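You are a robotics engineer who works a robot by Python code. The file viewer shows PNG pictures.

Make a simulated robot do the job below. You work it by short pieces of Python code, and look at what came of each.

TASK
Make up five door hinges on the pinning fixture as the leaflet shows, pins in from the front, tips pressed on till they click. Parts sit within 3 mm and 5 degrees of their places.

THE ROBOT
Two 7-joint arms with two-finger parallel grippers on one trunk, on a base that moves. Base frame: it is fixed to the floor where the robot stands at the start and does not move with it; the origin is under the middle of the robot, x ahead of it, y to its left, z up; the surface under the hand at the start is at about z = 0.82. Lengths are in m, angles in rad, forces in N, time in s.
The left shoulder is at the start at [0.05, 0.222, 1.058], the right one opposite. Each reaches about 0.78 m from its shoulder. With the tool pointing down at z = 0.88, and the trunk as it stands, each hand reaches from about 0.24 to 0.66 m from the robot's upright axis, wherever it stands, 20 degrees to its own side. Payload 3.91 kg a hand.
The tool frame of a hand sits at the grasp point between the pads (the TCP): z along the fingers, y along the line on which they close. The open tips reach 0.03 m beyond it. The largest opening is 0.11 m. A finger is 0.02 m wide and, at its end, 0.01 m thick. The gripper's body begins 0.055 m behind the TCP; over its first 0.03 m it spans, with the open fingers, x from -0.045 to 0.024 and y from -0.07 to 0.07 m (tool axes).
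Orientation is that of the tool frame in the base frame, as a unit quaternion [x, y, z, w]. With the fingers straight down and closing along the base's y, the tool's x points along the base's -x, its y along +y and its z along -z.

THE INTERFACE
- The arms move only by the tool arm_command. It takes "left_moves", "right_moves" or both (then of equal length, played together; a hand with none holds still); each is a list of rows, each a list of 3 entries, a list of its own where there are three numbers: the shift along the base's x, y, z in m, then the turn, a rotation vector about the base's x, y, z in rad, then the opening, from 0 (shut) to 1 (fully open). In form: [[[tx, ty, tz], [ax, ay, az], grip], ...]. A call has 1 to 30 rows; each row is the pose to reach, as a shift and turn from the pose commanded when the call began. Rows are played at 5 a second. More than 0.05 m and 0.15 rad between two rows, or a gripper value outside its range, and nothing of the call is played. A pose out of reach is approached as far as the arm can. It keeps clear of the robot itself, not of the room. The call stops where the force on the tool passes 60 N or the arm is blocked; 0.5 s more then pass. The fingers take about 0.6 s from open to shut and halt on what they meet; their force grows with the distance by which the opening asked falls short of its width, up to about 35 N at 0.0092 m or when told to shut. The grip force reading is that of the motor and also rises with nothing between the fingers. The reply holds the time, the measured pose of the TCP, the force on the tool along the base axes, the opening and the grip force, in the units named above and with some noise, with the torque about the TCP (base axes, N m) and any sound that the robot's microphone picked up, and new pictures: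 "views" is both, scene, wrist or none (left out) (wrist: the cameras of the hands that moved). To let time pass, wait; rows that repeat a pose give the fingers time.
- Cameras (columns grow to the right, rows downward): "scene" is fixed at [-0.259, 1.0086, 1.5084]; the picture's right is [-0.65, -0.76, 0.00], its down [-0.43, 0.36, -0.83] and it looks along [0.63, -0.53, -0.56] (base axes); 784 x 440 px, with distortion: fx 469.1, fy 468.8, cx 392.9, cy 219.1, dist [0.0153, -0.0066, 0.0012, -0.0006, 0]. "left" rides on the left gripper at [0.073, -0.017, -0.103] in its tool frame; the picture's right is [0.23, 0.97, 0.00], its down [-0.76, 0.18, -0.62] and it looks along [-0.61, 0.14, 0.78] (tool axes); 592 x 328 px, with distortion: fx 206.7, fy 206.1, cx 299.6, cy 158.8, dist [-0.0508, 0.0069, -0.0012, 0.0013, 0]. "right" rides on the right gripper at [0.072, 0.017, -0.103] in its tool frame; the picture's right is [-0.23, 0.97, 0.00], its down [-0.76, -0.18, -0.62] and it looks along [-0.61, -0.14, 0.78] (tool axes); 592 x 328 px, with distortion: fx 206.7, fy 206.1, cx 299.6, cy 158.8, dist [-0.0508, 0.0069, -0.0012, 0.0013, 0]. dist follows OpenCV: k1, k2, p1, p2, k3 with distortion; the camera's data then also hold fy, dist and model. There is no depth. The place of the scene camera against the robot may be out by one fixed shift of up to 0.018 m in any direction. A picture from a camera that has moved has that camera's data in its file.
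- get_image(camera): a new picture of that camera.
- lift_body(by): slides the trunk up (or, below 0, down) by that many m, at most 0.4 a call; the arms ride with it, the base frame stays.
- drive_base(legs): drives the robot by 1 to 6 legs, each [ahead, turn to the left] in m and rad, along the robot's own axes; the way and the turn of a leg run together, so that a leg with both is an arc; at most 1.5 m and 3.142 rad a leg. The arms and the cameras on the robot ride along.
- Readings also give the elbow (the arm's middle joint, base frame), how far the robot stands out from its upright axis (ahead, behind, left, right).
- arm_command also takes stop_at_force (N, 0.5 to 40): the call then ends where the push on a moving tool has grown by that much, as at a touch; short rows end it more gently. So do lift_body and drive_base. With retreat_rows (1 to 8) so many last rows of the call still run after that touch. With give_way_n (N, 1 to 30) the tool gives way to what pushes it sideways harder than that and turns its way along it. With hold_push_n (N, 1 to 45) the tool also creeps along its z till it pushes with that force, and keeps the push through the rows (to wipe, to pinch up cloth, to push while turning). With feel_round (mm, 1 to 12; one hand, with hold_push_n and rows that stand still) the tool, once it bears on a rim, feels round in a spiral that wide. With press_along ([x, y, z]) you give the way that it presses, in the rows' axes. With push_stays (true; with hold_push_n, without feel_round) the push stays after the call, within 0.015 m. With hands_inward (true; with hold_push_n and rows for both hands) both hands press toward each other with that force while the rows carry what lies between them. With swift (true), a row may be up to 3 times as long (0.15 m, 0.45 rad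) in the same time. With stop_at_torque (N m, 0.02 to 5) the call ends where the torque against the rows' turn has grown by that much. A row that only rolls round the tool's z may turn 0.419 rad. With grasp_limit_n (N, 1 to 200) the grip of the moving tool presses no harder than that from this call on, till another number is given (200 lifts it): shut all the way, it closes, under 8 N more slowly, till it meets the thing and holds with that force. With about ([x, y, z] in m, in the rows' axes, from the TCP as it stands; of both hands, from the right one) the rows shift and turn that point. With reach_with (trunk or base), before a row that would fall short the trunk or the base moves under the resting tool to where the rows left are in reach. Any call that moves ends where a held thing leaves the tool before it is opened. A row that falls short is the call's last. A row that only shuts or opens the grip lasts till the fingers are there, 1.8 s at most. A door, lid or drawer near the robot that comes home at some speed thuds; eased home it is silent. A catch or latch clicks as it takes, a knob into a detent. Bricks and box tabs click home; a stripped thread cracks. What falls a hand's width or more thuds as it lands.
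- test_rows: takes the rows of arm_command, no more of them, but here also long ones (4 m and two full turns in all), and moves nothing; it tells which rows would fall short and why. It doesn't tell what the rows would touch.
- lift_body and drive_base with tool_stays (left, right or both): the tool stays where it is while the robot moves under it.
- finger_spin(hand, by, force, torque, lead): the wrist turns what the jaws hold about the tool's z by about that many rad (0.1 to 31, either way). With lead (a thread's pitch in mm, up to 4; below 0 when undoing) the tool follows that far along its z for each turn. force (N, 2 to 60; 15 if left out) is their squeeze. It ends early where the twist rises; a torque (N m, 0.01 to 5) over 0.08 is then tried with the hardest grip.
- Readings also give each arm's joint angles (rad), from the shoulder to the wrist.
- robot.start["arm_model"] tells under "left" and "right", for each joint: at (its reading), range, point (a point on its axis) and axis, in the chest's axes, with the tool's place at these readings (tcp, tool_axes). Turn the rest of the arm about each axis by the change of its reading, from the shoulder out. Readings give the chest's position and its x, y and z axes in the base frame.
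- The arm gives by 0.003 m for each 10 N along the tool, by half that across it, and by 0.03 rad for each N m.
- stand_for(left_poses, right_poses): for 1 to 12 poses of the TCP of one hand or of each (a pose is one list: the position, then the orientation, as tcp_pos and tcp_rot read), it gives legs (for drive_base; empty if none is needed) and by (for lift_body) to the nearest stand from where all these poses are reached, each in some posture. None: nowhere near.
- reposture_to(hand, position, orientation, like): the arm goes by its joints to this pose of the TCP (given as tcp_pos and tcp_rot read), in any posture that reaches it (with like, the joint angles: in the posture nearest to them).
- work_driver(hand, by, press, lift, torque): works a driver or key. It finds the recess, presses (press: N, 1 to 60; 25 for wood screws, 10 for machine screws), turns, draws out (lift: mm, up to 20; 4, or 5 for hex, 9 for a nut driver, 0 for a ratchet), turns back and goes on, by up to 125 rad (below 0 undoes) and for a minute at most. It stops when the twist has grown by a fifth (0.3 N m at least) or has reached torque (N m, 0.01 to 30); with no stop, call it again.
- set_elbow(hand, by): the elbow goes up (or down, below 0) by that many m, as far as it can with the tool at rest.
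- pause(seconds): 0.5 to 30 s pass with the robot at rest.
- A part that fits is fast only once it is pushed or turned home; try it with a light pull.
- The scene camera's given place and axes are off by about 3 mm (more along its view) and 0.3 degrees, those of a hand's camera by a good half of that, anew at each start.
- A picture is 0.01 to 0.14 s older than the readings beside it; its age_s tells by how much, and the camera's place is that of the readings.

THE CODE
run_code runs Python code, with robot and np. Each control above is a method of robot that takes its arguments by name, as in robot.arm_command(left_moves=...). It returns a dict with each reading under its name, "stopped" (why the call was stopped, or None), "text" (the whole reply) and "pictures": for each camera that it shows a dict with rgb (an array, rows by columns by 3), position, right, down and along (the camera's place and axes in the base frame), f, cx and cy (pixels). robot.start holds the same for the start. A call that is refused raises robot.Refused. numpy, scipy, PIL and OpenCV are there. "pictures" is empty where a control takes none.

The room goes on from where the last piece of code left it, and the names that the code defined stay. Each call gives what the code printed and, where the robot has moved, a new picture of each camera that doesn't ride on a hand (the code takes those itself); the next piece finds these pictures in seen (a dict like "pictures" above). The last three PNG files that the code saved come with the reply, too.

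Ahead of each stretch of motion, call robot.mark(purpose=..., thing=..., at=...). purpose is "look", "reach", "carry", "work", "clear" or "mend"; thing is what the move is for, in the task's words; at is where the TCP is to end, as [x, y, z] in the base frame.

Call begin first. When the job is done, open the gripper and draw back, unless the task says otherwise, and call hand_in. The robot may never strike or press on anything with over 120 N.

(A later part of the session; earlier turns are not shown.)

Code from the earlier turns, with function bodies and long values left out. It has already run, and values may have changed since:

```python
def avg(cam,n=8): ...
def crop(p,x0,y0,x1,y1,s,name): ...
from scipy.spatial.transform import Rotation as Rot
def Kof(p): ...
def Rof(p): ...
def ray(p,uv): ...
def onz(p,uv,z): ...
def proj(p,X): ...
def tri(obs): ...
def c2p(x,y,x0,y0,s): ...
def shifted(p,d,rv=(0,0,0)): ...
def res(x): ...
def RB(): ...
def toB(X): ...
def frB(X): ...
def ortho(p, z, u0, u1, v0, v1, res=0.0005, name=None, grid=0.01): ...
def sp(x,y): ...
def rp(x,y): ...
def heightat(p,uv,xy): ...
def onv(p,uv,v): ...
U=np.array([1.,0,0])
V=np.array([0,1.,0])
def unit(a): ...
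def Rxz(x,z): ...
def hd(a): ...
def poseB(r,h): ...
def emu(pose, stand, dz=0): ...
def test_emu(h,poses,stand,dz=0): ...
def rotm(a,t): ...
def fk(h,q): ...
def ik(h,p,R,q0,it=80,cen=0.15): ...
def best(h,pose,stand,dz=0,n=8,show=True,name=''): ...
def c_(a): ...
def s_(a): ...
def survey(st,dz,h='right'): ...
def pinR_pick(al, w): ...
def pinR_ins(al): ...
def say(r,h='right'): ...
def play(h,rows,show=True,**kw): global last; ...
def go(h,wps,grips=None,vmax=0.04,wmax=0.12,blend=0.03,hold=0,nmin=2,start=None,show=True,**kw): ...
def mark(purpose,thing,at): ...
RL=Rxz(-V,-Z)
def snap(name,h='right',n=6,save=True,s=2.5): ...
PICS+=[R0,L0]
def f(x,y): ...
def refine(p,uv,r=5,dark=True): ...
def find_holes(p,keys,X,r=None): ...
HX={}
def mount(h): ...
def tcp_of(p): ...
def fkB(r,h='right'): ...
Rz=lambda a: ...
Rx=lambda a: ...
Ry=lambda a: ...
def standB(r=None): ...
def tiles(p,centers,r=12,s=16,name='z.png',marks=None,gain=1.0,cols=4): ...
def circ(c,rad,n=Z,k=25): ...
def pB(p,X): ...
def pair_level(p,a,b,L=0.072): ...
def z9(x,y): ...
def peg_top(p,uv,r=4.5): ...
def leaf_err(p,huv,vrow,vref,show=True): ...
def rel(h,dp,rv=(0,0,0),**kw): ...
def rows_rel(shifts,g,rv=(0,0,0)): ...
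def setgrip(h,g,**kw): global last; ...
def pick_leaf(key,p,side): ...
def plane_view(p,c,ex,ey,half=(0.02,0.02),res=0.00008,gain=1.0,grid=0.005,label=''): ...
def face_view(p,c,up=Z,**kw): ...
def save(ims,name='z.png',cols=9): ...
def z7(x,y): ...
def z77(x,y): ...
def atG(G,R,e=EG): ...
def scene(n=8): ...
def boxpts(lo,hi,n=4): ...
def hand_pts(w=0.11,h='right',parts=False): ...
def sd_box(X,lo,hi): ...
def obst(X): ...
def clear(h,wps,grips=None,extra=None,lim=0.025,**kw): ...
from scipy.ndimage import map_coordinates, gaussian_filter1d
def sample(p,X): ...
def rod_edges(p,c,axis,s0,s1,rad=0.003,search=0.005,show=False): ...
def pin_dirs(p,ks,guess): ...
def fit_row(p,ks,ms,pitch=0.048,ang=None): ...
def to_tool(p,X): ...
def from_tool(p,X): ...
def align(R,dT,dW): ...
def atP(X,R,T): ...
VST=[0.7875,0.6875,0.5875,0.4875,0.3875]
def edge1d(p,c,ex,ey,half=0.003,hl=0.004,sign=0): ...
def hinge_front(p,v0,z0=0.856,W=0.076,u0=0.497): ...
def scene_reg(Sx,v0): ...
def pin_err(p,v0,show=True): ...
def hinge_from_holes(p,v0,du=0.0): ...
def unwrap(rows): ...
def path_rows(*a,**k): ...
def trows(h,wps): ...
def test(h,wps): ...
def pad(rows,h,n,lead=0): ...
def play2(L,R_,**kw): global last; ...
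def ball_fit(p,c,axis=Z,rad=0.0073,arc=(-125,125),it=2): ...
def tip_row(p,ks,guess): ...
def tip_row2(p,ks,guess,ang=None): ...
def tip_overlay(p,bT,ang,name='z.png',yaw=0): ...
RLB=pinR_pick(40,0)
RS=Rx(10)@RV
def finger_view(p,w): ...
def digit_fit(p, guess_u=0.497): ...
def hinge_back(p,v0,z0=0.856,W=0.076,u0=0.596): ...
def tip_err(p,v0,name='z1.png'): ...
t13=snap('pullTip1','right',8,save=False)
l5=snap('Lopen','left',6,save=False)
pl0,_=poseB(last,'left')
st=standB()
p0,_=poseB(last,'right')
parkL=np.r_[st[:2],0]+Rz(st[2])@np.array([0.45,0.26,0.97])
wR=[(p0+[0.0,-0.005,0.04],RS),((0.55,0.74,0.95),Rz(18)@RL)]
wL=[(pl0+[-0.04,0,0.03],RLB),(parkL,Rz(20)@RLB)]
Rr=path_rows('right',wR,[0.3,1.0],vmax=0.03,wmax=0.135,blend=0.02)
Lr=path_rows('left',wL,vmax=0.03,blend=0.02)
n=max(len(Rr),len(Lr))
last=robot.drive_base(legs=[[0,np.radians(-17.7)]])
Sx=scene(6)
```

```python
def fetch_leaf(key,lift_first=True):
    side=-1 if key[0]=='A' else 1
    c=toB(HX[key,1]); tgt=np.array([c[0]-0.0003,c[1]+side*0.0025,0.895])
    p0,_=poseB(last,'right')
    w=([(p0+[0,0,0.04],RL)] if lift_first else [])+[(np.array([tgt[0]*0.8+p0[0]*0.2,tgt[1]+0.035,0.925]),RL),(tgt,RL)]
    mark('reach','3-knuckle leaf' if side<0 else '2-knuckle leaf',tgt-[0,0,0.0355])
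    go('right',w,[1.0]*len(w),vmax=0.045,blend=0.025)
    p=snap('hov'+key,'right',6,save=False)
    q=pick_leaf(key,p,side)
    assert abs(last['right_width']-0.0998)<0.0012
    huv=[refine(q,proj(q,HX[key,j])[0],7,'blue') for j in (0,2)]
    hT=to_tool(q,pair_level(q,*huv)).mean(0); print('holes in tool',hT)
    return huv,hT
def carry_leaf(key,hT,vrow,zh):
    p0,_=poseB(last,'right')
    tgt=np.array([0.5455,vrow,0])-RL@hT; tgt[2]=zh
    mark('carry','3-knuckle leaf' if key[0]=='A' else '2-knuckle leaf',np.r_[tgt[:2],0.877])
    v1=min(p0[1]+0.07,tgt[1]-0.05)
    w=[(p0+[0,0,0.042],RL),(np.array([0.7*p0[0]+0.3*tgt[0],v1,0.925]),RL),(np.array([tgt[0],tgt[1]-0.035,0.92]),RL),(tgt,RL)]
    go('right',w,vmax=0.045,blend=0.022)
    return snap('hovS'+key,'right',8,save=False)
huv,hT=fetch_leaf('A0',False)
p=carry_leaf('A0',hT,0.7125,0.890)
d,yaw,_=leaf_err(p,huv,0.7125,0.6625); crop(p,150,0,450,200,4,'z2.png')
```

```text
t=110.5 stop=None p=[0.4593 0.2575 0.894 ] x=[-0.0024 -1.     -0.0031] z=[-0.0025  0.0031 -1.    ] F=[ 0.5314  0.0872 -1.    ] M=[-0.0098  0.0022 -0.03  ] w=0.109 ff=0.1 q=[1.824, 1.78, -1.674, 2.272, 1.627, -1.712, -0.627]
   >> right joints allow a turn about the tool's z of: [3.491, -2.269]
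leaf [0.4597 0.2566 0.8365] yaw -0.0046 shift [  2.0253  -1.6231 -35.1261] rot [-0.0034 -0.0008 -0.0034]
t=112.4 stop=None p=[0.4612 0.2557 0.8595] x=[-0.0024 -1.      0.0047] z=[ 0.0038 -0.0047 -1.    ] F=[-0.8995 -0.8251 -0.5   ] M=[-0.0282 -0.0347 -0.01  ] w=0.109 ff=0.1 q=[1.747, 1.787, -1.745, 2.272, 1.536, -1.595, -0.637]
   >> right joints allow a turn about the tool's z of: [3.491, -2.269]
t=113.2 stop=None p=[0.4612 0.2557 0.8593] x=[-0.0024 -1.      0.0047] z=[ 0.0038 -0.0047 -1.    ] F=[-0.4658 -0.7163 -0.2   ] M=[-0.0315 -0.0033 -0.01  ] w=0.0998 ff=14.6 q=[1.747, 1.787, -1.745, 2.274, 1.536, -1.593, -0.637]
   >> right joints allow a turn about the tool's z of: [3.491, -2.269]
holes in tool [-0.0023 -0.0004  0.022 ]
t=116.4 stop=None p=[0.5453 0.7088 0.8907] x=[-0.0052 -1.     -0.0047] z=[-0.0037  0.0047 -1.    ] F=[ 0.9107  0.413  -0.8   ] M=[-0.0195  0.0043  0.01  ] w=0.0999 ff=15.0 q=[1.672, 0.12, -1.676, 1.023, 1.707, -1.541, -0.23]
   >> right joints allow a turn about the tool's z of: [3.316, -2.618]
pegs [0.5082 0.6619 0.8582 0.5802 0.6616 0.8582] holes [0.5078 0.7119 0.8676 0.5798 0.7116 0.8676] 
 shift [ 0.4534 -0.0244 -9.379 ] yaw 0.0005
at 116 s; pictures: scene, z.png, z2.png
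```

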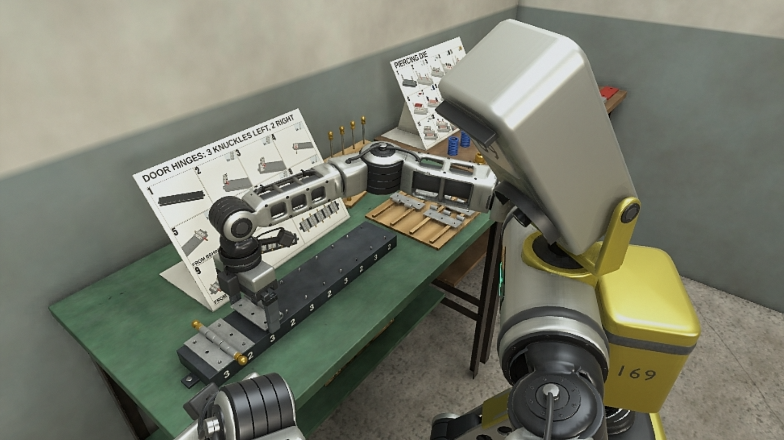

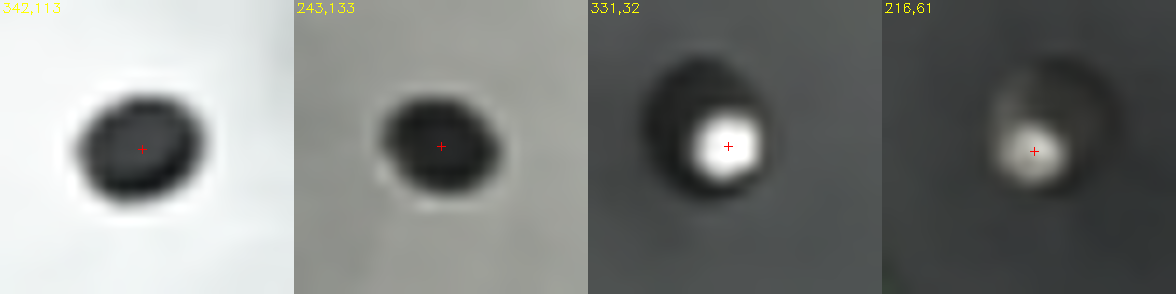

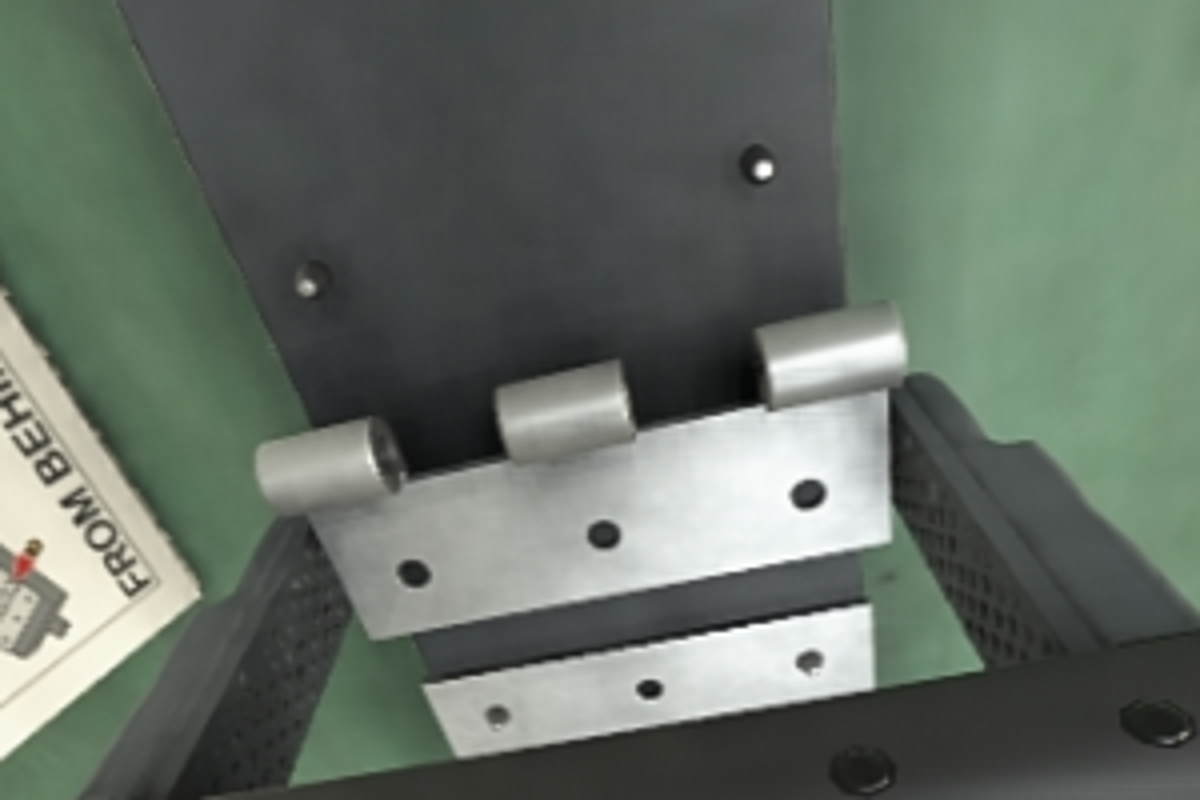

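```python
def set_leaf(d,errf,tag):
    tot=-d[2]+0.0032+0.002; n=int(np.ceil(tot/0.0035))
    rows=rows_rel([(d[0]*0.85,d[1]*0.85,-tot*k/n) for k in range(1,n+1)],0.0)
    play('right',rows,stop_at_force=5)
    p=snap('set'+tag,'right',8,save=False)
    d2=errf(p)
    crop(p,200,0,400,190,3,'seat_%s.png'%tag)
    return d2
def place_A(key,k,p,huv):
    vrow=VST[k]+0.025
    ef=lambda p:leaf_err(p,huv,vrow,vrow-0.05,show=False)[0]
    d=ef(p); assert np.hypot(d[0],d[1])<0.005 and -0.016<d[2]<-0.005
    if np.hypot(d[0],d[1])>0.0016:
        rel('right',[d[0]*0.85,d[1]*0.85,min(0,d[2]+0.0055)],vmax=0.008)
        d=ef(snap('hov2'+key,'right',8,save=False)); assert np.hypot(d[0],d[1])<0.0018
    d2=set_leaf(d,ef,key)
    assert d2[2]>0.0022 and np.hypot(d2[0],d2[1])<0.0012, 'not seated'
    mark('clear','3-knuckle leaf',poseB(last,'right')[0]+[0,0,0.04]); setgrip('right',1.0)
place_A('A0',1,p,huv)
huv,hT=fetch_leaf('A1')
p=carry_leaf('A1',hT,VST[2]+0.025,0.890)
place_A('A1',2,p,huv)
```

```text
pegs [0.5082 0.6619 0.8582 0.5802 0.6616 0.8582] holes [0.5078 0.7119 0.8676 0.5798 0.7116 0.8676] 
 shift [ 0.4534 -0.0244 -9.379 ] yaw 0.0005
t=117.7 stop=None p=[0.5456 0.709  0.8774] x=[-0.0024 -1.     -0.0028] z=[ 0.0003  0.0028 -1.    ] F=[-0.9003  0.0968  1.2   ] M=[-0.0996 -0.1725  0.    ] w=0.0999 ff=14.4 q=[1.649, 0.124, -1.682, 1.028, 1.689, -1.522, -0.227]
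   >> right joints allow a turn about the tool's z of: [3.316, -2.618]
pegs [0.5101 0.662  0.8584 0.5821 0.662  0.8584] holes [0.5103 0.7111 0.8555 0.5823 0.711  0.8555] 
 shift [-0.1729  0.9655  2.9602] yaw 0.0015
t=121.8 stop=None p=[0.4598 0.1889 0.8979] x=[ 0.002  -1.     -0.0006] z=[-0.0056  0.0006 -1.    ] F=[-0.2817 -0.3473  1.    ] M=[0.0022 0.0098 0.01  ] w=0.11 ff=0.1 q=[1.866, 1.946, -1.667, 2.173, 1.587, -1.782, -0.897]
   >> right joints allow a turn about the tool's z of: [3.84, -2.094]
leaf [0.46   0.1892 0.8367] yaw -0.0001 shift [  0.3764  -1.3717 -38.4349] rot [-0.0012 -0.006  -0.0036]
t=123.7 stop=None p=[0.4609 0.1868 0.8586] x=[ 0.002  -1.     -0.0006] z=[-0.0056  0.0006 -1.    ] F=[-0.8787  0.1945 -0.2   ] M=[-0.0022 -0.0098 -0.01  ] w=0.11 ff=0.0 q=[1.843, 1.965, -1.796, 2.171, 1.503, -1.656, -0.915]
   >> right joints allow a turn about the tool's z of: [3.84, -2.094]
t=124.7 stop=None p=[0.4606 0.1869 0.8586] x=[ 0.002  -1.     -0.0006] z=[-0.0056  0.0006 -1.    ] F=[-0.044   0.7267  0.2   ] M=[ 0.0283 -0.0575  0.    ] w=0.0996 ff=15.5 q=[1.841, 1.965, -1.796, 2.171, 1.503, -1.655, -0.915]
   >> right joints allow a turn about the tool's z of: [3.84, -2.094]
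holes in tool [-0.0027 -0.0003  0.0209]
t=127.7 stop=None p=[0.5455 0.6098 0.8883] x=[ 0.0004 -1.      0.005 ] z=[ 0.0066 -0.005  -1.    ] F=[-1.2685 -0.6411 -1.2   ] M=[ 0.013  -0.0336 -0.01  ] w=0.0996 ff=15.1 q=[1.705, 0.482, -1.696, 1.468, 1.689, -1.524, -0.152]
   >> right joints allow a turn about the tool's z of: [3.142, -2.793]
pegs [0.509  0.5626 0.8598 0.581  0.5623 0.8598] holes [0.5095 0.6117 0.8691 0.5815 0.6122 0.8691] 
 shift [-0.5729  0.5069 -9.2687] yaw -0.0104
t=129.5 stop=stopped in row 5 (right hand): the force on the tool changed by as much as was asked; the commanded pose now lies on the row's line, as far along as the tool got p=[0.5448 0.6102 0.8763] x=[ 0.0032 -1.      0.0022] z=[ 0.0069 -0.0022 -1.    ] F=[0.108  0.4882 0.1   ] M=[0.0466 0.0716 0.    ] w=0.1 ff=15.3 q=[1.681, 0.483, -1.7, 1.471, 1.67, -1.504, -0.15]
   >> right joints allow a turn about the tool's z of: [3.142, -2.793]
   >> stopped in row 5 (right hand): the force on the tool changed by as much as was asked; the commanded pose now lies on the row's line, as far along as the tool got
pegs [0.5094 0.5628 0.8596 0.5814 0.5626 0.8596] holes [0.5096 0.6119 0.8565 0.5816 0.6123 0.8565] 
 shift [-0.2431  0.6022  3.1164] yaw -0.008
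at 130 s; pictures: scene, seat_A0.png, seat_A1.png
```

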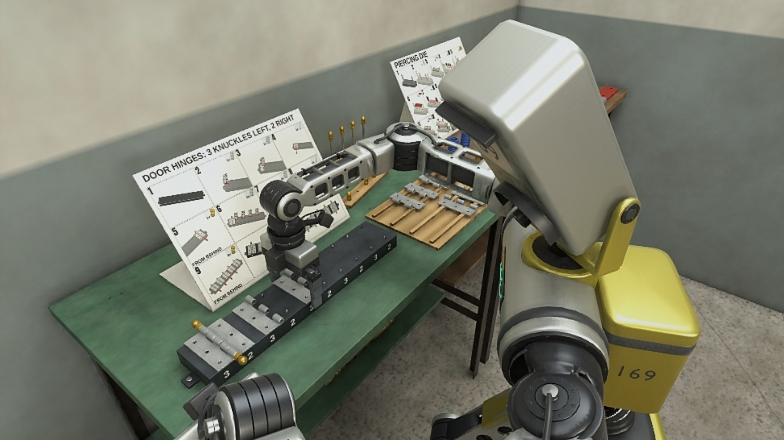

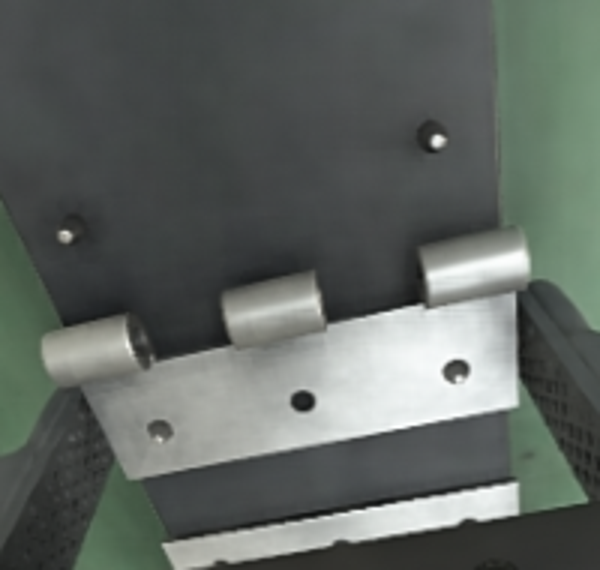

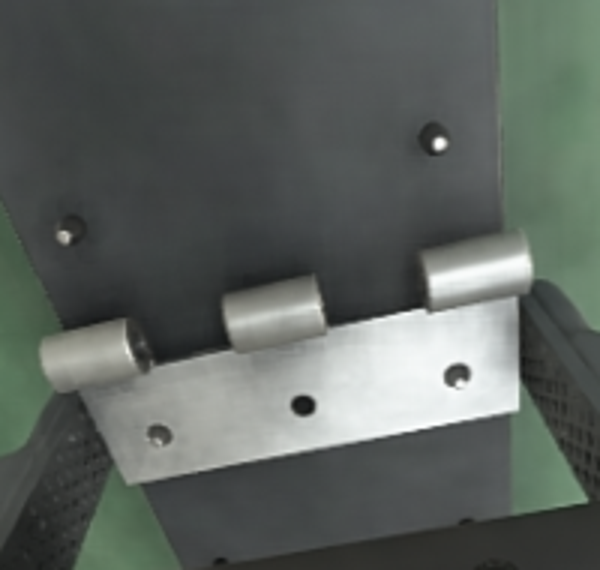

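```python
for key,k in (('A2',3),('A3',4)):
    huv,hT=fetch_leaf(key); print('elbow',toB(last['right_elbow']))
    p=carry_leaf(key,hT,VST[k]+0.025,0.890)
    place_A(key,k,p,huv)
```

```text
t=133.6 stop=None p=[0.4617 0.1195 0.896 ] x=[-0.0052 -1.      0.0016] z=[ 0.0012 -0.0016 -1.    ] F=[-0.5306 -1.0092  0.1   ] M=[-0.0033  0.0315  0.    ] w=0.11 ff=0.0 q=[1.735, 2.059, -1.571, 2.03, 1.564, -1.733, -1.152]
   >> right joints allow a turn about the tool's z of: [4.014, -1.745]
leaf [0.4617 0.121  0.8374] yaw -0.0055 shift [ -1.0846  -0.5279 -37.4354] rot [ 0.0004 -0.0002  0.0029]
t=135.4 stop=None p=[0.4589 0.119  0.8592] x=[-0.008  -1.      0.0013] z=[-0.0016 -0.0012 -1.    ] F=[-0.1849  0.553   0.2   ] M=[ 0.0467 -0.0206 -0.03  ] w=0.11 ff=0.1 q=[1.696, 2.077, -1.677, 2.042, 1.517, -1.6, -1.155]
   >> right joints allow a turn about the tool's z of: [4.189, -1.745]
t=136.4 stop=None p=[0.4588 0.1188 0.8592] x=[-0.008 -1.     0.   ] z=[ 0.  0. -1.] F=[-0.7811  0.1728  0.3   ] M=[-0.0043 -0.0195 -0.03  ] w=0.0998 ff=14.3 q=[1.695, 2.079, -1.677, 2.044, 1.515, -1.6, -1.155]
   >> right joints allow a turn about the tool's z of: [4.189, -1.745]
holes in tool [-0.0017 -0.0003  0.0215]
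elbow [0.187  0.0273 1.0408]
t=139.4 stop=None p=[0.5442 0.5132 0.8907] x=[ 0.0004 -1.      0.0028] z=[-0.0003 -0.0028 -1.    ] F=[ 0.076  -0.1192 -1.    ] M=[ 0.0065  0.0293 -0.01  ] w=0.0998 ff=15.0 q=[1.623, 0.808, -1.564, 1.742, 1.613, -1.611, -0.194]
   >> right joints allow a turn about the tool's z of: [3.142, -2.793]
pegs [0.5092 0.4636 0.8594 0.5812 0.4635 0.8594] holes [0.5091 0.514  0.8692 0.5811 0.5145 0.8692] 
 shift [ 0.1134 -0.7238 -9.8205] yaw -0.009
t=141.3 stop=stopped in row 5 (right hand): the force on the tool changed by as much as was asked; the commanded pose now lies on the row's line, as far along as the tool got p=[0.5443 0.5111 0.8768] x=[ 0.0004 -1.      0.0016] z=[ 0.0013 -0.0016 -1.    ] F=[ 0.3802 -0.5962  0.1   ] M=[-0.0249 -0.0662 -0.01  ] w=0.0998 ff=13.6 q=[1.595, 0.813, -1.573, 1.747, 1.588, -1.585, -0.195]
   >> right joints allow a turn about the tool's z of: [3.142, -2.793]
   >> stopped in row 5 (right hand): the force on the tool changed by as much as was asked; the commanded pose now lies on the row's line, as far along as the tool got
pegs [0.509  0.4623 0.8596 0.581  0.4622 0.8596] holes [0.5092 0.5119 0.8557 0.5812 0.5122 0.8557] 
 shift [-0.2302  0.2677  3.8826] yaw -0.0052
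t=144.8 stop=None p=[0.4593 0.0507 0.8936] x=[ 0.006  -1.     -0.0025] z=[ 0.0031  0.0025 -1.    ] F=[-0.3249 -0.5426 -0.1   ] M=[ 0.0054 -0.0217  0.01  ] w=0.1102 ff=0.0 q=[1.602, 2.119, -1.485, 1.84, 1.587, -1.681, -1.412]
   >> right joints allow a turn about the tool's z of: [4.363, -1.571]
leaf [0.4598 0.0532 0.8363] yaw -0.0002 shift [  0.3443   0.1013 -35.6606] rot [-0.0027 -0.0002 -0.0068]
t=146.6 stop=None p=[0.4604 0.0505 0.8578] x=[ 0.006  -1.     -0.0025] z=[ 0.0031  0.0025 -1.    ] F=[ 0.1512  0.6835 -0.2   ] M=[-0.0336 -0.013   0.04  ] w=0.1102 ff=0.1 q=[1.587, 2.122, -1.599, 1.845, 1.56, -1.559, -1.41]
   >> right joints allow a turn about the tool's z of: [4.363, -1.571]
t=147.6 stop=None p=[0.4604 0.0505 0.8578] x=[ 0.006  -1.     -0.0025] z=[ 0.0031  0.0025 -1.    ] F=[0.2817 0.3473 0.1   ] M=[ 0.0076 -0.0119 -0.02  ] w=0.0999 ff=14.3 q=[1.587, 2.122, -1.599, 1.845, 1.56, -1.557, -1.41]
   >> right joints allow a turn about the tool's z of: [4.363, -1.571]
holes in tool [-0.002  -0.0003  0.0207]
elbow [0.1755 0.0225 1.0509]
t=150.4 stop=None p=[0.5453 0.4123 0.8902] x=[-0.0052 -1.      0.0038] z=[-0.0047 -0.0037 -1.    ] F=[-0.4346  0.8131 -1.5   ] M=[ 0.0054 -0.0217 -0.01  ] w=0.0999 ff=14.0 q=[1.527, 1.126, -1.445, 1.904, 1.585, -1.663, -0.346]
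   >> right joints allow a turn about the tool's z of: [3.316, -2.618]
pegs [0.5081 0.3613 0.8602 0.5801 0.3612 0.8602] holes [0.5084 0.412  0.8703 0.5804 0.4109 0.8703] 
 shift [ -0.2901  -0.2605 -10.1626] yaw 0.0148
t=151.7 stop=None p=[0.5436 0.4103 0.8763] x=[-0.0052 -1.      0.0025] z=[-0.0031 -0.0025 -1.    ] F=[-0.2377 -1.074  -0.3   ] M=[0.0315 0.0033 0.06  ] w=0.0999 ff=13.9 q=[1.497, 1.129, -1.456, 1.906, 1.56, -1.632, -0.349]
   >> right joints allow a turn about the tool's z of: [3.316, -2.618]
pegs [0.5086 0.3606 0.8585 0.5806 0.3605 0.8585] holes [0.5092 0.4108 0.8553 0.5812 0.4097 0.8553] 
 shift [-0.6509  0.2977  3.1547] yaw 0.0125
at 152 s; pictures: scene, seat_A2.png, seat_A3.png
```

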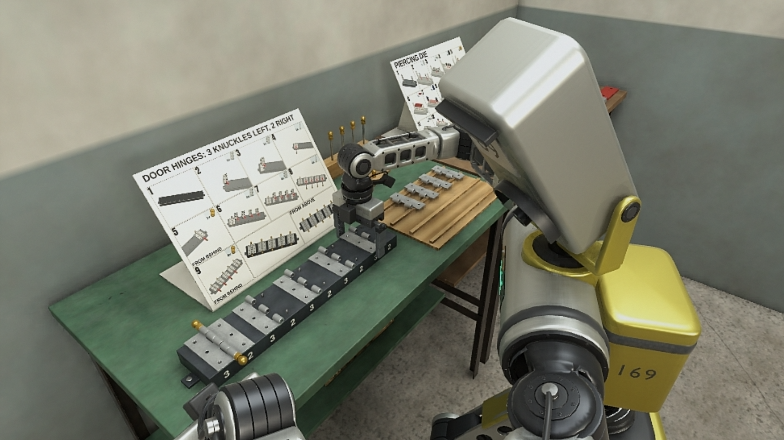

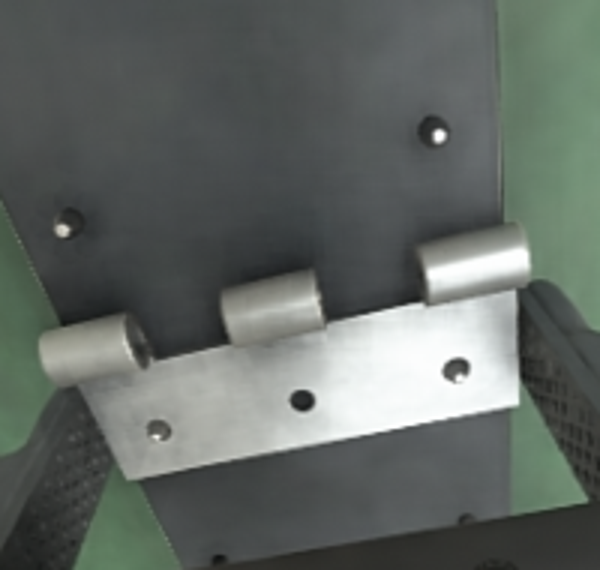

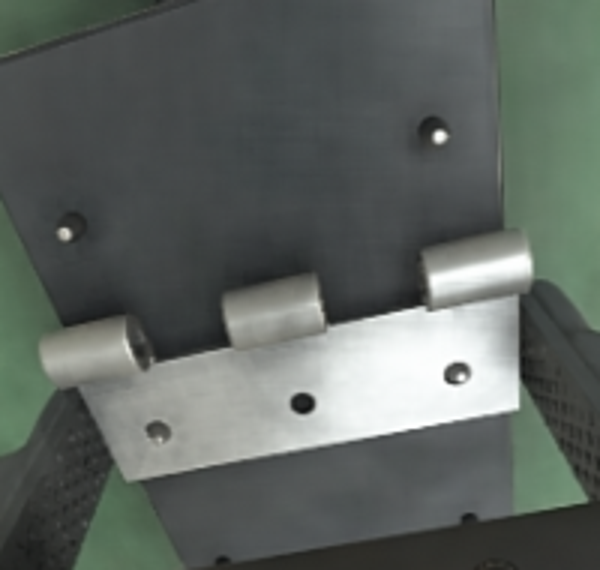

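```python
def edge_col(p,c,ex,ey,half=0.004,hl=0.004):
    xs=np.arange(-half,half,0.00004); ss=np.linspace(-hl,hl,15)
    X=np.array(c)+xs[None,:,None]*unit(ex)+ss[:,None,None]*unit(ey)
    I=sample(p,X.reshape(-1,3)).reshape(len(ss),len(xs),3).mean(0)
    gI=np.abs(gaussian_filter1d(I[:,1]-0.5*(I[:,0]+I[:,2]),6,order=1)+0.5*gaussian_filter1d(I.mean(1),6,order=1))
    i=gI.argmax(); w=np.clip(gI-0.5*gI[i],0,None); w[np.abs(np.arange(len(xs))-i)>30]=0
    return np.array(c)+unit(ex)*(w@xs/w.sum())
WF=0.0955
def fix_edges(p,vs,z=0.853,WF_=None):
    uc=0.545; o=toB(p['position'])
    for it in range(2):
        a=np.array([edge_col(p,(uc-0.048,v,z),U,V) for v in vs]); b=np.array([edge_col(p,(uc+0.048,v,z),U,V) for v in vs])
        W=(b-a)[:,0].mean()
        if WF_: k=WF_/W; a=o+(a-o)*k; b=o+(b-o)*k; z=a[0,2]
        uc=(a+b)[:,0].mean()/2
    return uc,z,W,(a+b)[:,0]/2
PN={p['name']:p for p in PICS}
for nm in ('hov1B','hov1B2','set1B'):
    q=PN[nm]; pg=pair_level(q,*[peg_top(q,pB(q,[u,0.7125,0.859])[0]) for u in (0.509,0.581)]).mean(0)
    r_=fix_edges(q,[0.722,0.729,0.736],pg[2]-0.0063)
    mh=toB(onz(q,[refine(q,pB(q,pg+[0,0.1,-0.0033])[0],4.5,'blue')],pg[2]-0.0033))[0]
    print(nm,pg,r_,'mid hole rel',(mh-pg)*1000)
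```

```text
hov1B [0.544  0.7115 0.8587] (np.float64(0.5440598472924375), np.float64(0.8523869630903729), np.float64(0.09671725651112212), array([0.544 , 0.5442, 0.544 ])) mid hole rel [ 0.0679 99.9743 -3.3   ]
hov1B2 [0.546  0.7109 0.8598] (np.float64(0.546055154482861), np.float64(0.8534906318478437), np.float64(0.09610249632565887), array([0.546 , 0.5462, 0.546 ])) mid hole rel [ 0.1491 99.4269 -3.3   ]
set1B [0.5454 0.7118 0.86  ] (np.float64(0.5454032648929948), np.float64(0.8537176125087265), np.float64(0.09615318170783917), array([0.5453, 0.5454, 0.5456])) mid hole rel [  0.1921 102.0624  -3.3   ]
at 152 s; pictures: none, as the robot has not moved
```

```python
q=PN['hovSA3']; pg=pair_level(q,*[peg_top(q,pB(q,[u,0.3625,0.859])[0]) for u in (0.509,0.581)]).mean(0)
q=PN['setA3']; pg=pair_level(q,*[peg_top(q,pB(q,[u,0.3625,0.859])[0]) for u in (0.509,0.581)]).mean(0)
ee=edge_col(q,(0.58,pg[1]-0.029,pg[2]-0.0063),V,U); print('end edge',ee-pg); ENDV=pg[1]-ee[1]
def B_err(p,huv,k,hT=None):
    vrow=VST[k]-0.025
    hs=[refine(p,u,7,'blue') for u in huv]; ho=pair_level(p,*hs)
    uc,z,W,_=fix_edges(p,[vrow-0.020,vrow-0.024,vrow-0.028] if k<4 else [vrow-0.021,vrow-0.023],0.853,0.0962) if False else fix_edges(p,[vrow-0.027,vrow-0.031] if k<4 else [vrow-0.022,vrow-0.024],0.853,0.0962)
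    return ho,uc,z
huv,hT=fetch_leaf('B1')
p=carry_leaf('B1',hT,VST[1]-0.025,0.895)
crop(p,150,0,450,200,5,'z2.png')
ortho(p,0.8556,0.48,0.61,0.58,0.74,0.00015,'z.png');
```

```text
end edge [ 0.0354 -0.0297 -0.0063]
t=154.5 stop=None p=[0.5808 0.1745 0.8978] x=[-0.0052 -1.      0.0025] z=[-0.0031 -0.0025 -1.    ] F=[-0.3145 -0.0328  0.1   ] M=[ 0.0369 -0.0184  0.03  ] w=0.1098 ff=0.1 q=[1.454, 1.614, -1.367, 1.665, 1.585, -1.662, -1.072]
   >> right joints allow a turn about the tool's z of: [4.014, -1.92]
leaf [0.581  0.1709 0.8365] yaw -0.0011 shift [  0.163    0.1816 -38.6771] rot [ 0.0023 -0.0035  0.0022]
t=156.3 stop=None p=[0.581  0.1734 0.8567] x=[ 0.0032 -1.     -0.0012] z=[ 0.0016  0.0013 -1.    ] F=[-1.4309 -0.9124  1.7   ] M=[-0.0327  0.2223  0.06  ] w=0.1098 ff=0.1 q=[1.379, 1.616, -1.424, 1.669, 1.576, -1.527, -1.077]
   >> right joints allow a turn about the tool's z of: [4.014, -1.92]
t=157.5 stop=None p=[0.5815 0.1735 0.8571] x=[ 0.0032 -1.     -0.0041] z=[ 0.0019  0.0041 -1.    ] F=[ 0.0976 -0.0216  3.3   ] M=[-0.0282 -0.0347 -0.01  ] w=0.0998 ff=14.4 q=[1.379, 1.618, -1.422, 1.667, 1.58, -1.522, -1.08]
   >> right joints allow a turn about the tool's z of: [4.014, -1.92]
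holes in tool [ 0.0029 -0.0003  0.0209]
t=161.0 stop=None p=[0.5451 0.6675 0.8981] x=[ 0.0004 -1.      0.0056] z=[-0.0006 -0.0056 -1.    ] F=[-0.9107 -0.413  -0.5   ] M=[ 0.0185 -0.0553 -0.05  ] w=0.0998 ff=14.0 q=[1.532, 0.276, -1.414, 1.232, 1.487, -1.702, -0.18]
   >> right joints allow a turn about the tool's z of: [3.142, -2.793]
at 161 s; pictures: scene, z2.png, z.png
```

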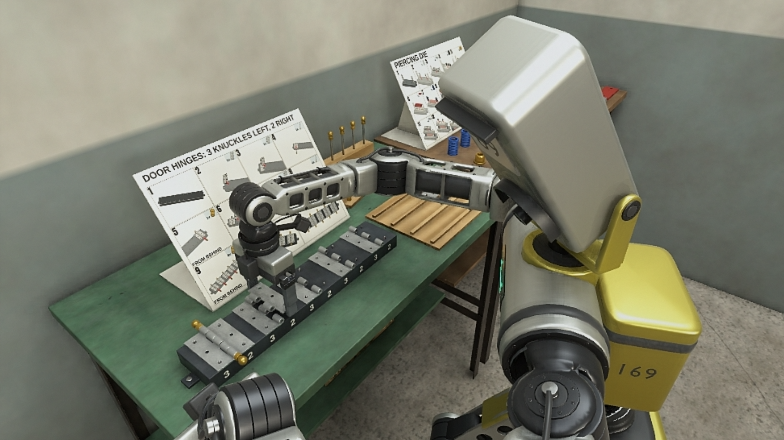

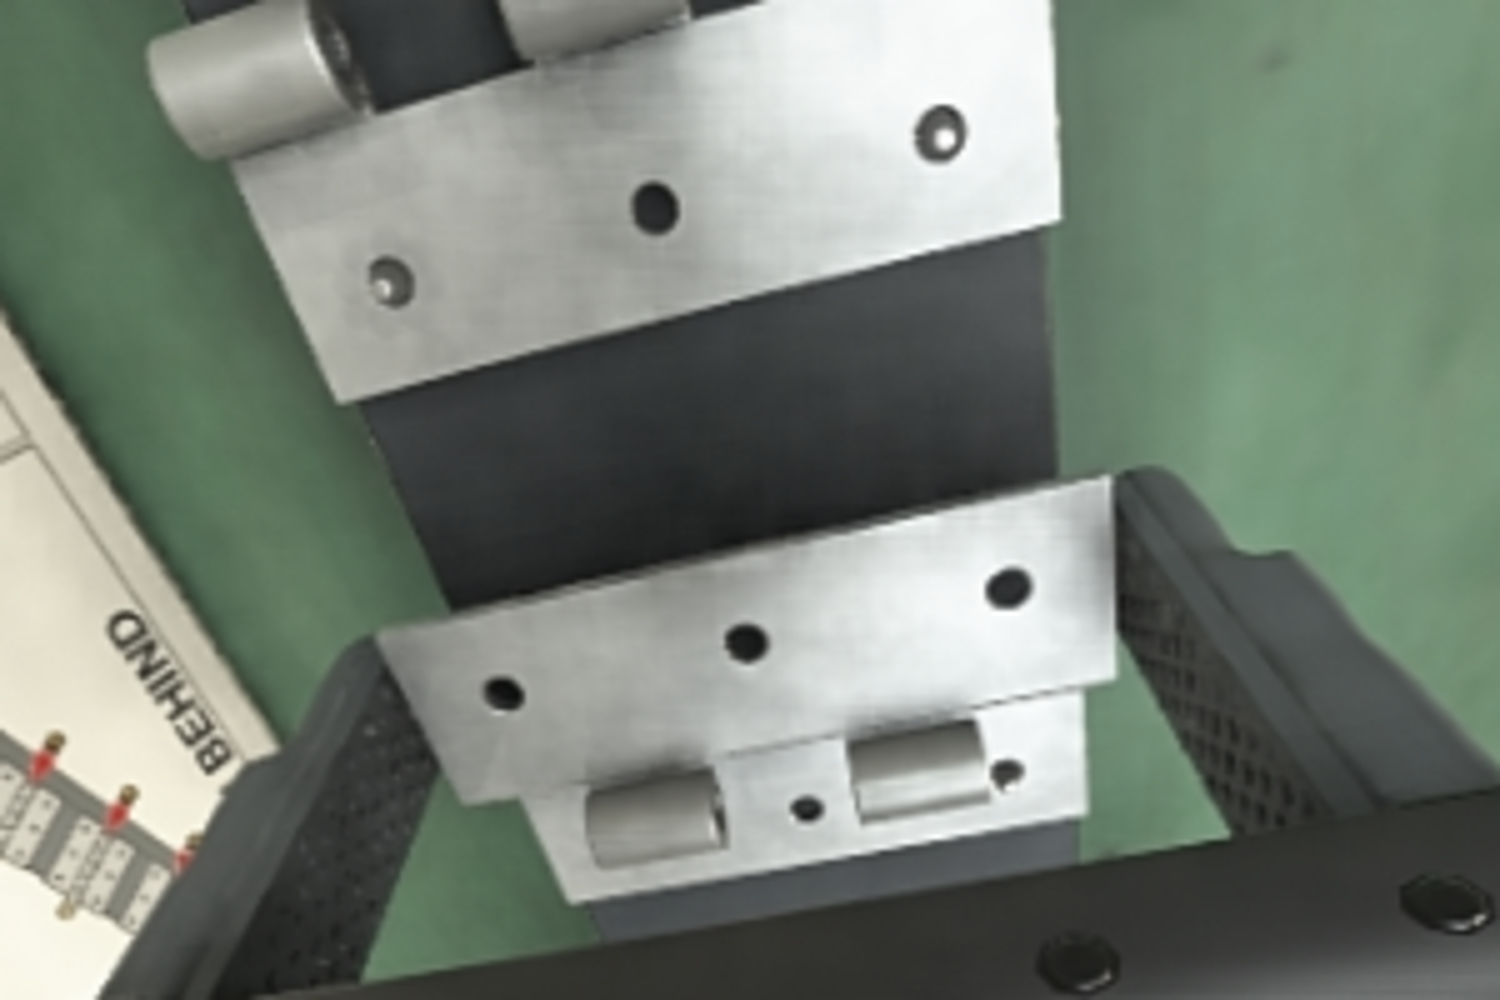

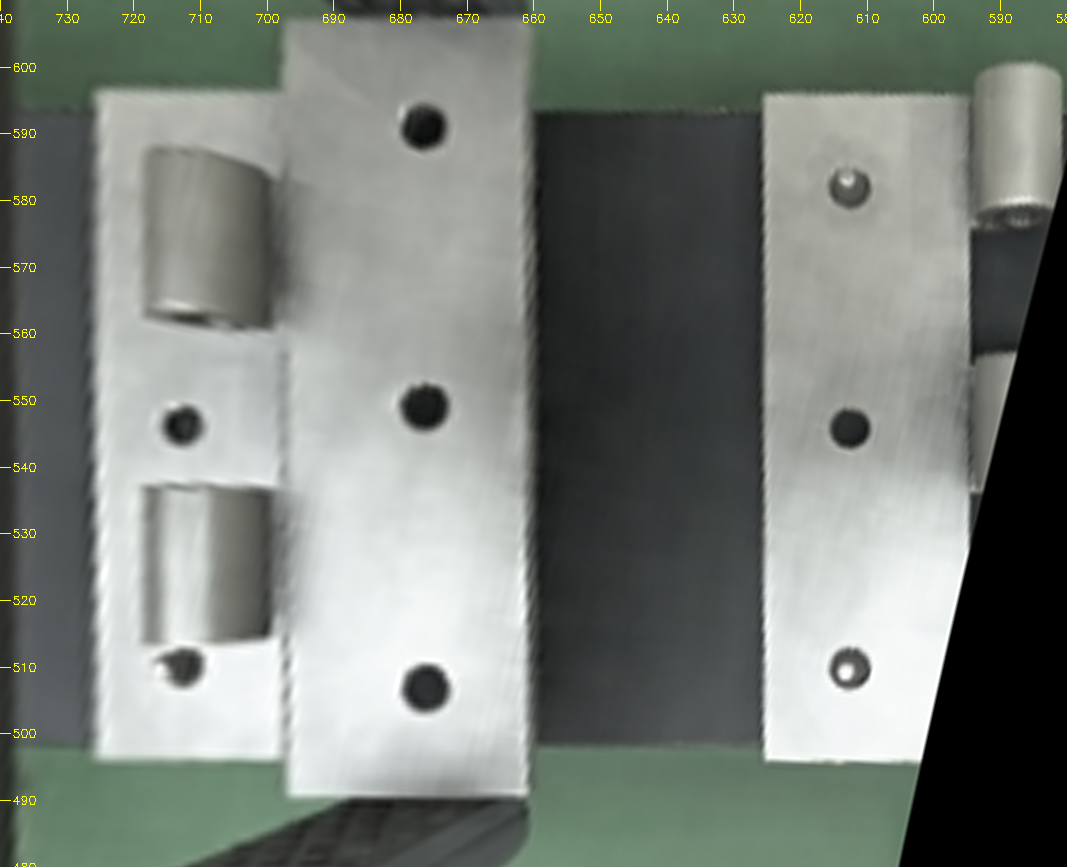

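```python
def B_err(p,huv,k):
    vrow=VST[k]-0.025; o=toB(p['position'])
    hs=[refine(p,u,7,'blue') for u in huv]; ho=pair_level(p,*hs)
    uc,zf,W,_=fix_edges(p,[vrow-0.024,vrow-0.029] if k<4 else [vrow-0.021,vrow-0.023],0.853,0.0962)
    z=zf+0.003; zs=[z]
    if k<4:
        for it in range(2):
            a=edge1d(p,(uc-0.05,vrow-0.046,z),U,V,half=0.003,hl=0.005,sign=1); b=edge1d(p,(uc+0.05,vrow-0.046,z),U,V,half=0.003,hl=0.005,sign=-1)
            z=o[2]+(z-o[2])*0.0998/(b-a)[0]
        zs.append(z); z=np.mean(zs)
        nm=toB(onz(p,[refine(p,pB(p,[uc,vrow-0.05,z])[0],6.5,'blue')],z))[0]; vref=nm[1]+0.05
        e1=edge1d(p,(uc-0.03,nm[1]+0.013,z),V,U,half=0.002,hl=0.01,sign=-1);e2=edge1d(p,(uc+0.03,nm[1]+0.013,z),V,U,half=0.002,hl=0.01,sign=-1)
    else:
        e1=edge_col(p,(uc-0.03,vrow-ENDV,z-0.003),V,U,hl=0.008);e2=edge_col(p,(uc+0.03,vrow-ENDV,z-0.003),V,U,hl=0.008); vref=(e1[1]+e2[1])/2+ENDV
    am=toB(onz(p,[refine(p,pB(p,[uc,vref+0.05,z])[0],4.2,'blue')],z))[0]
    c=ho.mean(0); ut=am[0] if abs(am[0]-uc)<0.001 else uc
    d=np.array([ut-c[0],vref-c[1],z+0.0032-c[2]]); yaw=-(ho[1,1]-ho[0,1])/0.072
    print('uc',round(uc,4),'z',np.round(zs,4),'partner',am[:2],'vref',round(vref,4),'held',c,'shift',d*1000,'yaw',round(yaw,4),'ref yaw',round((e2[1]-e1[1])/0.06,4))
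    return d,yaw
def place_B(key,k,p,huv):
    d,yaw=B_err(p,huv,k); assert np.hypot(d[0],d[1])<0.005 and -0.02<d[2]<-0.009
    for it in range(2):
        if abs(d[0])<0.00045 and abs(d[1])<0.001 and abs(yaw)<0.011: break
        rel('right',[d[0]*0.85,d[1]*0.8,min(0,d[2]+0.0112)],(0,0,yaw*0.7 if abs(yaw)>0.007 else 0),vmax=0.008,show=False)
        d,yaw=B_err(snap('hov2'+key,'right',8,save=False),huv,k)
    assert abs(d[0])<0.0008 and abs(d[1])<0.0014
    d[0]*=0.6;d[1]*=0.7
    d2=set_leaf(d,lambda p:B_err(p,huv,k)[0],key)
    assert d2[2]>0.0022 and abs(d2[1])<0.0012, 'not seated'
    mark('clear','2-knuckle leaf',poseB(last,'right')[0]+[0,0,0.04]); setgrip('right',1.0)
print(B_err(p,huv,1))
```

```text
uc 0.5459 z [0.8568 0.8561] partner [0.546  0.7119] vref 0.6624 held [0.546  0.6644 0.8768] shift [  0.031   -1.9615 -17.1908] yaw -0.0026 ref yaw 0.0004
(array([ 0.    , -0.002 , -0.0172]), np.float64(-0.0025956496288124615))
at 161 s; pictures: none, as the robot has not moved
```

```python
place_B('B1',1,p,huv)
import inspect
def pick_leaf(key,p,side):
    hs=[refine(p,proj(p,HX[key,j])[0],6.5,'blue') for j in (0,2)]
    ho=pair_level(p,*hs); tp,Rt=tcp_of(p)
    c=ho.mean(0); yaw=(ho[1,1]-ho[0,1])/0.072
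    tgt=c+[-0.0004,side*0.0025,0.023]
    Rg=Rz(np.degrees(yaw))@RL
    d=tgt-tp; rv=Rot.from_matrix(Rg@Rt.T).as_rotvec()
    print('leaf',c,'yaw',round(yaw,4),'shift',d*1000,'rot',rv)
    assert abs(d[0])<0.008 and abs(d[1])<0.008 and -0.06<d[2]<-0.01 and abs(c[2]-0.837)<0.005
    rv*=0.6
    fr=[(0.6,0.3),(1,0.62),(1,0.88),(1,1)]
    rows=[[list(frB([d[0]*a,d[1]*a,d[2]*b])),list(frB(rv*a)),1.0] for a,b in fr]
    r=play('right',rows,stop_at_force=8,show=False)
    assert not r['stopped']
    r=setgrip('right',0.0,grasp_limit_n=15); say(r)
    return snap('grip'+key,'right',6,save=False)
huv,hT=fetch_leaf('B2')
p=carry_leaf('B2',hT,VST[2]-0.025,0.894)
place_B('B2',2,p,huv)
```

```text
uc 0.5459 z [0.8568 0.8561] partner [0.546  0.7119] vref 0.6624 held [0.546  0.6644 0.8768] shift [  0.031   -1.9615 -17.1908] yaw -0.0026 ref yaw 0.0004
uc 0.5453 z [0.8556 0.8548] partner [0.5455 0.7118] vref 0.6624 held [0.5454 0.663  0.8695] shift [  0.1099  -0.6612 -11.1228] yaw -0.0041 ref yaw 0.0007
t=163.5 stop=stopped in row 5 (right hand): the force on the tool changed by as much as was asked; the commanded pose now lies on the row's line, as far along as the tool got p=[0.5453 0.6652 0.8768] x=[ 0.0004 -1.      0.0031] z=[ 0.0025 -0.0031 -1.    ] F=[0.3577 0.2281 0.3   ] M=[-0.0228  0.0358 -0.01  ] w=0.0998 ff=14.7 q=[1.494, 0.29, -1.424, 1.253, 1.459, -1.667, -0.175]
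   >> right joints allow a turn about the tool's z of: [3.142, -2.793]
   >> stopped in row 5 (right hand): the force on the tool changed by as much as was asked; the commanded pose now lies on the row's line, as far along as the tool got
uc 0.5444 z [0.8568 0.856 ] partner [0.5444 0.7135] vref 0.6624 held [0.5443 0.6623 0.8557] shift [0.1468 0.0123 3.9281] yaw -0.0083 ref yaw 0.0047
t=167.4 stop=None p=[0.5783 0.1051 0.894 ] x=[ 0.0004 -1.      0.0016] z=[ 0.0013 -0.0016 -1.    ] F=[ 0.3586 -0.6939  0.6   ] M=[ 0.0488 -0.0108  0.03  ] w=0.1102 ff=0.0 q=[1.318, 1.7, -1.278, 1.529, 1.6, -1.613, -1.293]
   >> right joints allow a turn about the tool's z of: [4.189, -1.571]
leaf [0.58   0.1028 0.8373] yaw 0.0043 shift [  0.3604   0.426  -34.0324] rot [0.0024 0.0012 0.0011]
t=170.2 stop=None p=[0.5784 0.1067 0.8589] x=[ 0.0004 -1.     -0.0019] z=[-0.0041  0.0019 -1.    ] F=[-0.1512 -0.6835 -0.2   ] M=[ 0.0011 -0.0412  0.    ] w=0.0997 ff=14.6 q=[1.264, 1.698, -1.342, 1.529, 1.618, -1.497, -1.295]
   >> right joints allow a turn about the tool's z of: [4.189, -1.571]
holes in tool [ 0.003  -0.0003  0.0226]
t=173.5 stop=None p=[0.546  0.5664 0.8951] x=[ 0.0004 -1.      0.0016] z=[ 0.0013 -0.0016 -1.    ] F=[-0.6723 -0.2609 -0.9   ] M=[-0.0195  0.0043  0.03  ] w=0.0997 ff=14.2 q=[1.491, 0.621, -1.384, 1.599, 1.506, -1.714, -0.161]
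   >> right joints allow a turn about the tool's z of: [3.142, -2.793]
uc 0.5451 z [0.8558 0.8553] partner [0.5451 0.6117] vref 0.5623 held [0.5465 0.5628 0.8727] shift [ -1.3542  -0.5019 -13.96  ] yaw -0.0032 ref yaw 0.0091
uc 0.545 z [0.8563 0.855 ] partner [0.5453 0.611 ] vref 0.5619 held [0.5458 0.5615 0.8704] shift [ -0.5356   0.4295 -11.5557] yaw -0.0038 ref yaw 0.0088
uc 0.5454 z [0.857  0.8561] partner [0.5455 0.6112] vref 0.562 held [0.5454 0.5622 0.8708] shift [  0.1051  -0.2101 -11.0684] yaw -0.0025 ref yaw 0.0084
t=176.2 stop=None p=[0.5444 0.5653 0.8781] x=[ 0.002  -1.     -0.0031] z=[-0.0025  0.0031 -1.    ] F=[ 0.2505 -1.182   3.6   ] M=[ 0.0606  0.1812 -0.01  ] w=0.0997 ff=15.3 q=[1.456, 0.627, -1.395, 1.606, 1.484, -1.681, -0.162]
   >> right joints allow a turn about the tool's z of: [3.142, -2.793]
uc 0.5433 z [0.854  0.8536] partner [0.5432 0.6129] vref 0.5629 held [0.5434 0.5628 0.8538] shift [-0.1457  0.1052  3.264 ] yaw -0.004 ref yaw 0.0081
at 177 s; pictures: scene, seat_B1.png, seat_B2.png
```

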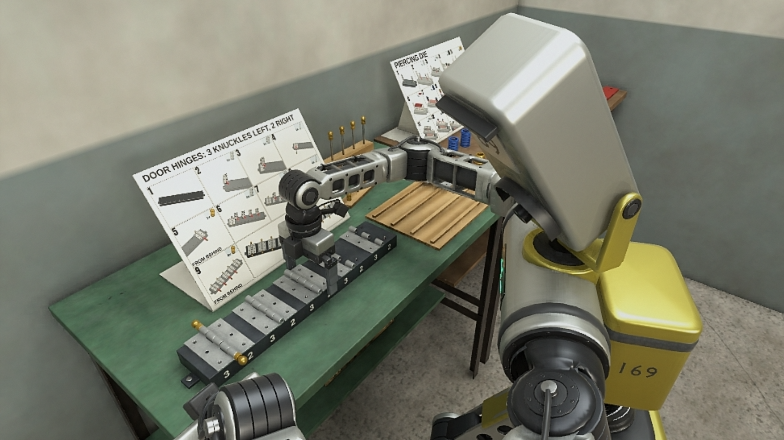

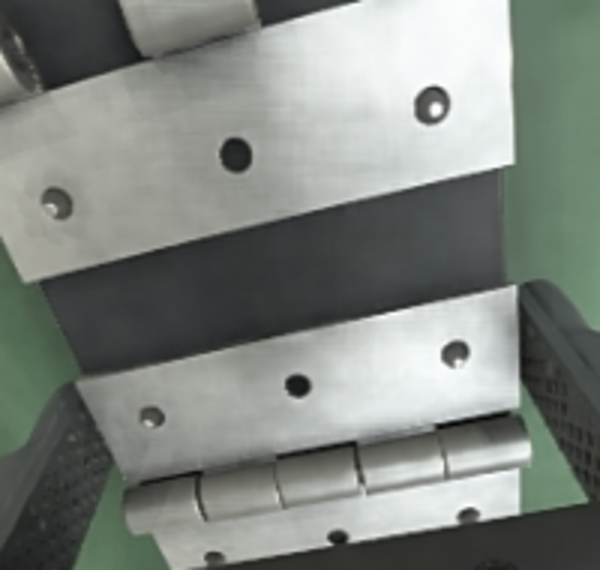

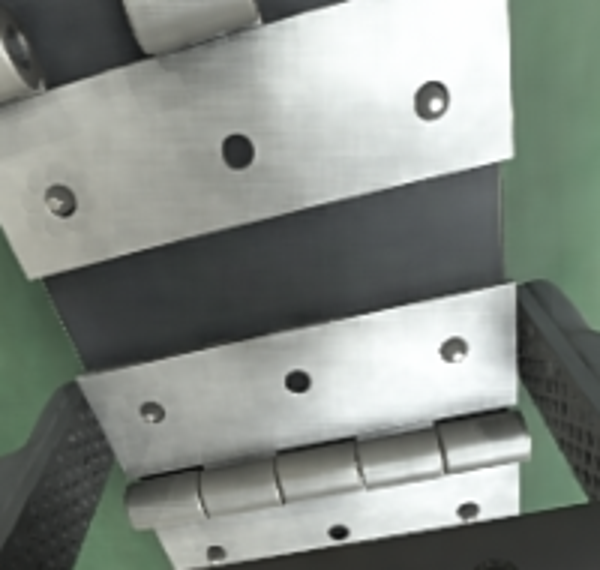

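```python
for key,k in (('B3',3),('B4',4)):
    huv,hT=fetch_leaf(key)
    p=carry_leaf(key,hT,VST[k]-0.025,0.8945)
    crop(p,150,0,450,200,3,'hov.png')
    place_B(key,k,p,huv)
```

```text
t=180.6 stop=None p=[0.5783 0.0365 0.8923] x=[-0.0024 -1.      0.    ] z=[ 0.  0. -1.] F=[-0.2817 -0.3473  0.9   ] M=[0.0315 0.0033 0.01  ] w=0.1102 ff=0.1 q=[1.374, 1.721, -1.344, 1.321, 1.59, -1.607, -1.52]
   >> right joints allow a turn about the tool's z of: [4.363, -1.396]
leaf [0.5802 0.0347 0.8385] yaw 0.0022 shift [  0.1343   0.9779 -32.5531] rot [0.0001 0.0013 0.006 ]
t=183.3 stop=None p=[0.5802 0.039  0.8592] x=[ 0.002  -1.      0.0003] z=[ 0.0028 -0.0003 -1.    ] F=[ 0.3793  0.3257 -0.1   ] M=[-0.0467  0.0206 -0.02  ] w=0.0999 ff=14.6 q=[1.325, 1.719, -1.415, 1.333, 1.625, -1.492, -1.515]
   >> right joints allow a turn about the tool's z of: [4.363, -1.396]
holes in tool [ 0.0045 -0.0004  0.0226]
t=186.3 stop=None p=[0.5448 0.466  0.8953] x=[ 0.0004 -1.      0.0003] z=[ 0.0028 -0.0003 -1.    ] F=[-0.445   0.3033 -1.5   ] M=[ 0.0065  0.0293 -0.02  ] w=0.0999 ff=14.3 q=[1.464, 0.942, -1.354, 1.827, 1.541, -1.714, -0.253]
   >> right joints allow a turn about the tool's z of: [3.142, -2.618]
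uc 0.5444 z [0.8559 0.8546] partner [0.5446 0.5115] vref 0.4621 held [0.5454 0.4615 0.8716] shift [ -0.8042   0.5912 -13.1472] yaw -0.0034 ref yaw -0.0075
uc 0.5445 z [0.8562 0.8547] partner [0.5449 0.5114] vref 0.4621 held [0.5454 0.462  0.8706] shift [ -0.5551   0.047  -11.9567] yaw -0.0034 ref yaw -0.0087
uc 0.5436 z [0.8562 0.855 ] partner [0.544  0.5122] vref 0.4628 held [0.5433 0.4634 0.87  ] shift [  0.738   -0.5173 -11.1471] yaw -0.0044 ref yaw -0.009
t=188.7 stop=stopped in row 3 (right hand): the force on the tool changed by as much as was asked; the commanded pose now lies on the row's line, as far along as the tool got p=[0.5437 0.4684 0.8897] x=[ 0.0048 -1.     -0.0012] z=[ 0.0016  0.0013 -1.    ] F=[ 0.1296  0.5858 -1.4   ] M=[-0.0076  0.0119  0.    ] w=0.0999 ff=14.7 q=[1.45, 0.944, -1.354, 1.836, 1.532, -1.702, -0.25]
   >> right joints allow a turn about the tool's z of: [3.142, -2.618]
   >> stopped in row 3 (right hand): the force on the tool changed by as much as was asked; the commanded pose now lies on the row's line, as far along as the tool got
uc 0.544 z [0.8574 0.8561] partner [0.5444 0.5122] vref 0.4629 held [0.5433 0.4634 0.8675] shift [ 1.1198 -0.4777 -7.5003] yaw -0.0057 ref yaw -0.0082
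Traceback (most recent call last):
  File "code86", line 6, in <module>
    place_B(key,k,p,huv)
    ~~~~~~~^^^^^^^^^^^^^
  File "code84", line 30, in place_B
    assert d2[2]>0.0022 and abs(d2[1])<0.0012, 'not seated'
           ^^^^^^^^^^^^^^^^^^^^^^^^^^^^^^^^^^
AssertionError: not seated
at 189 s; pictures: scene, hov.png, seat_B3.png
```

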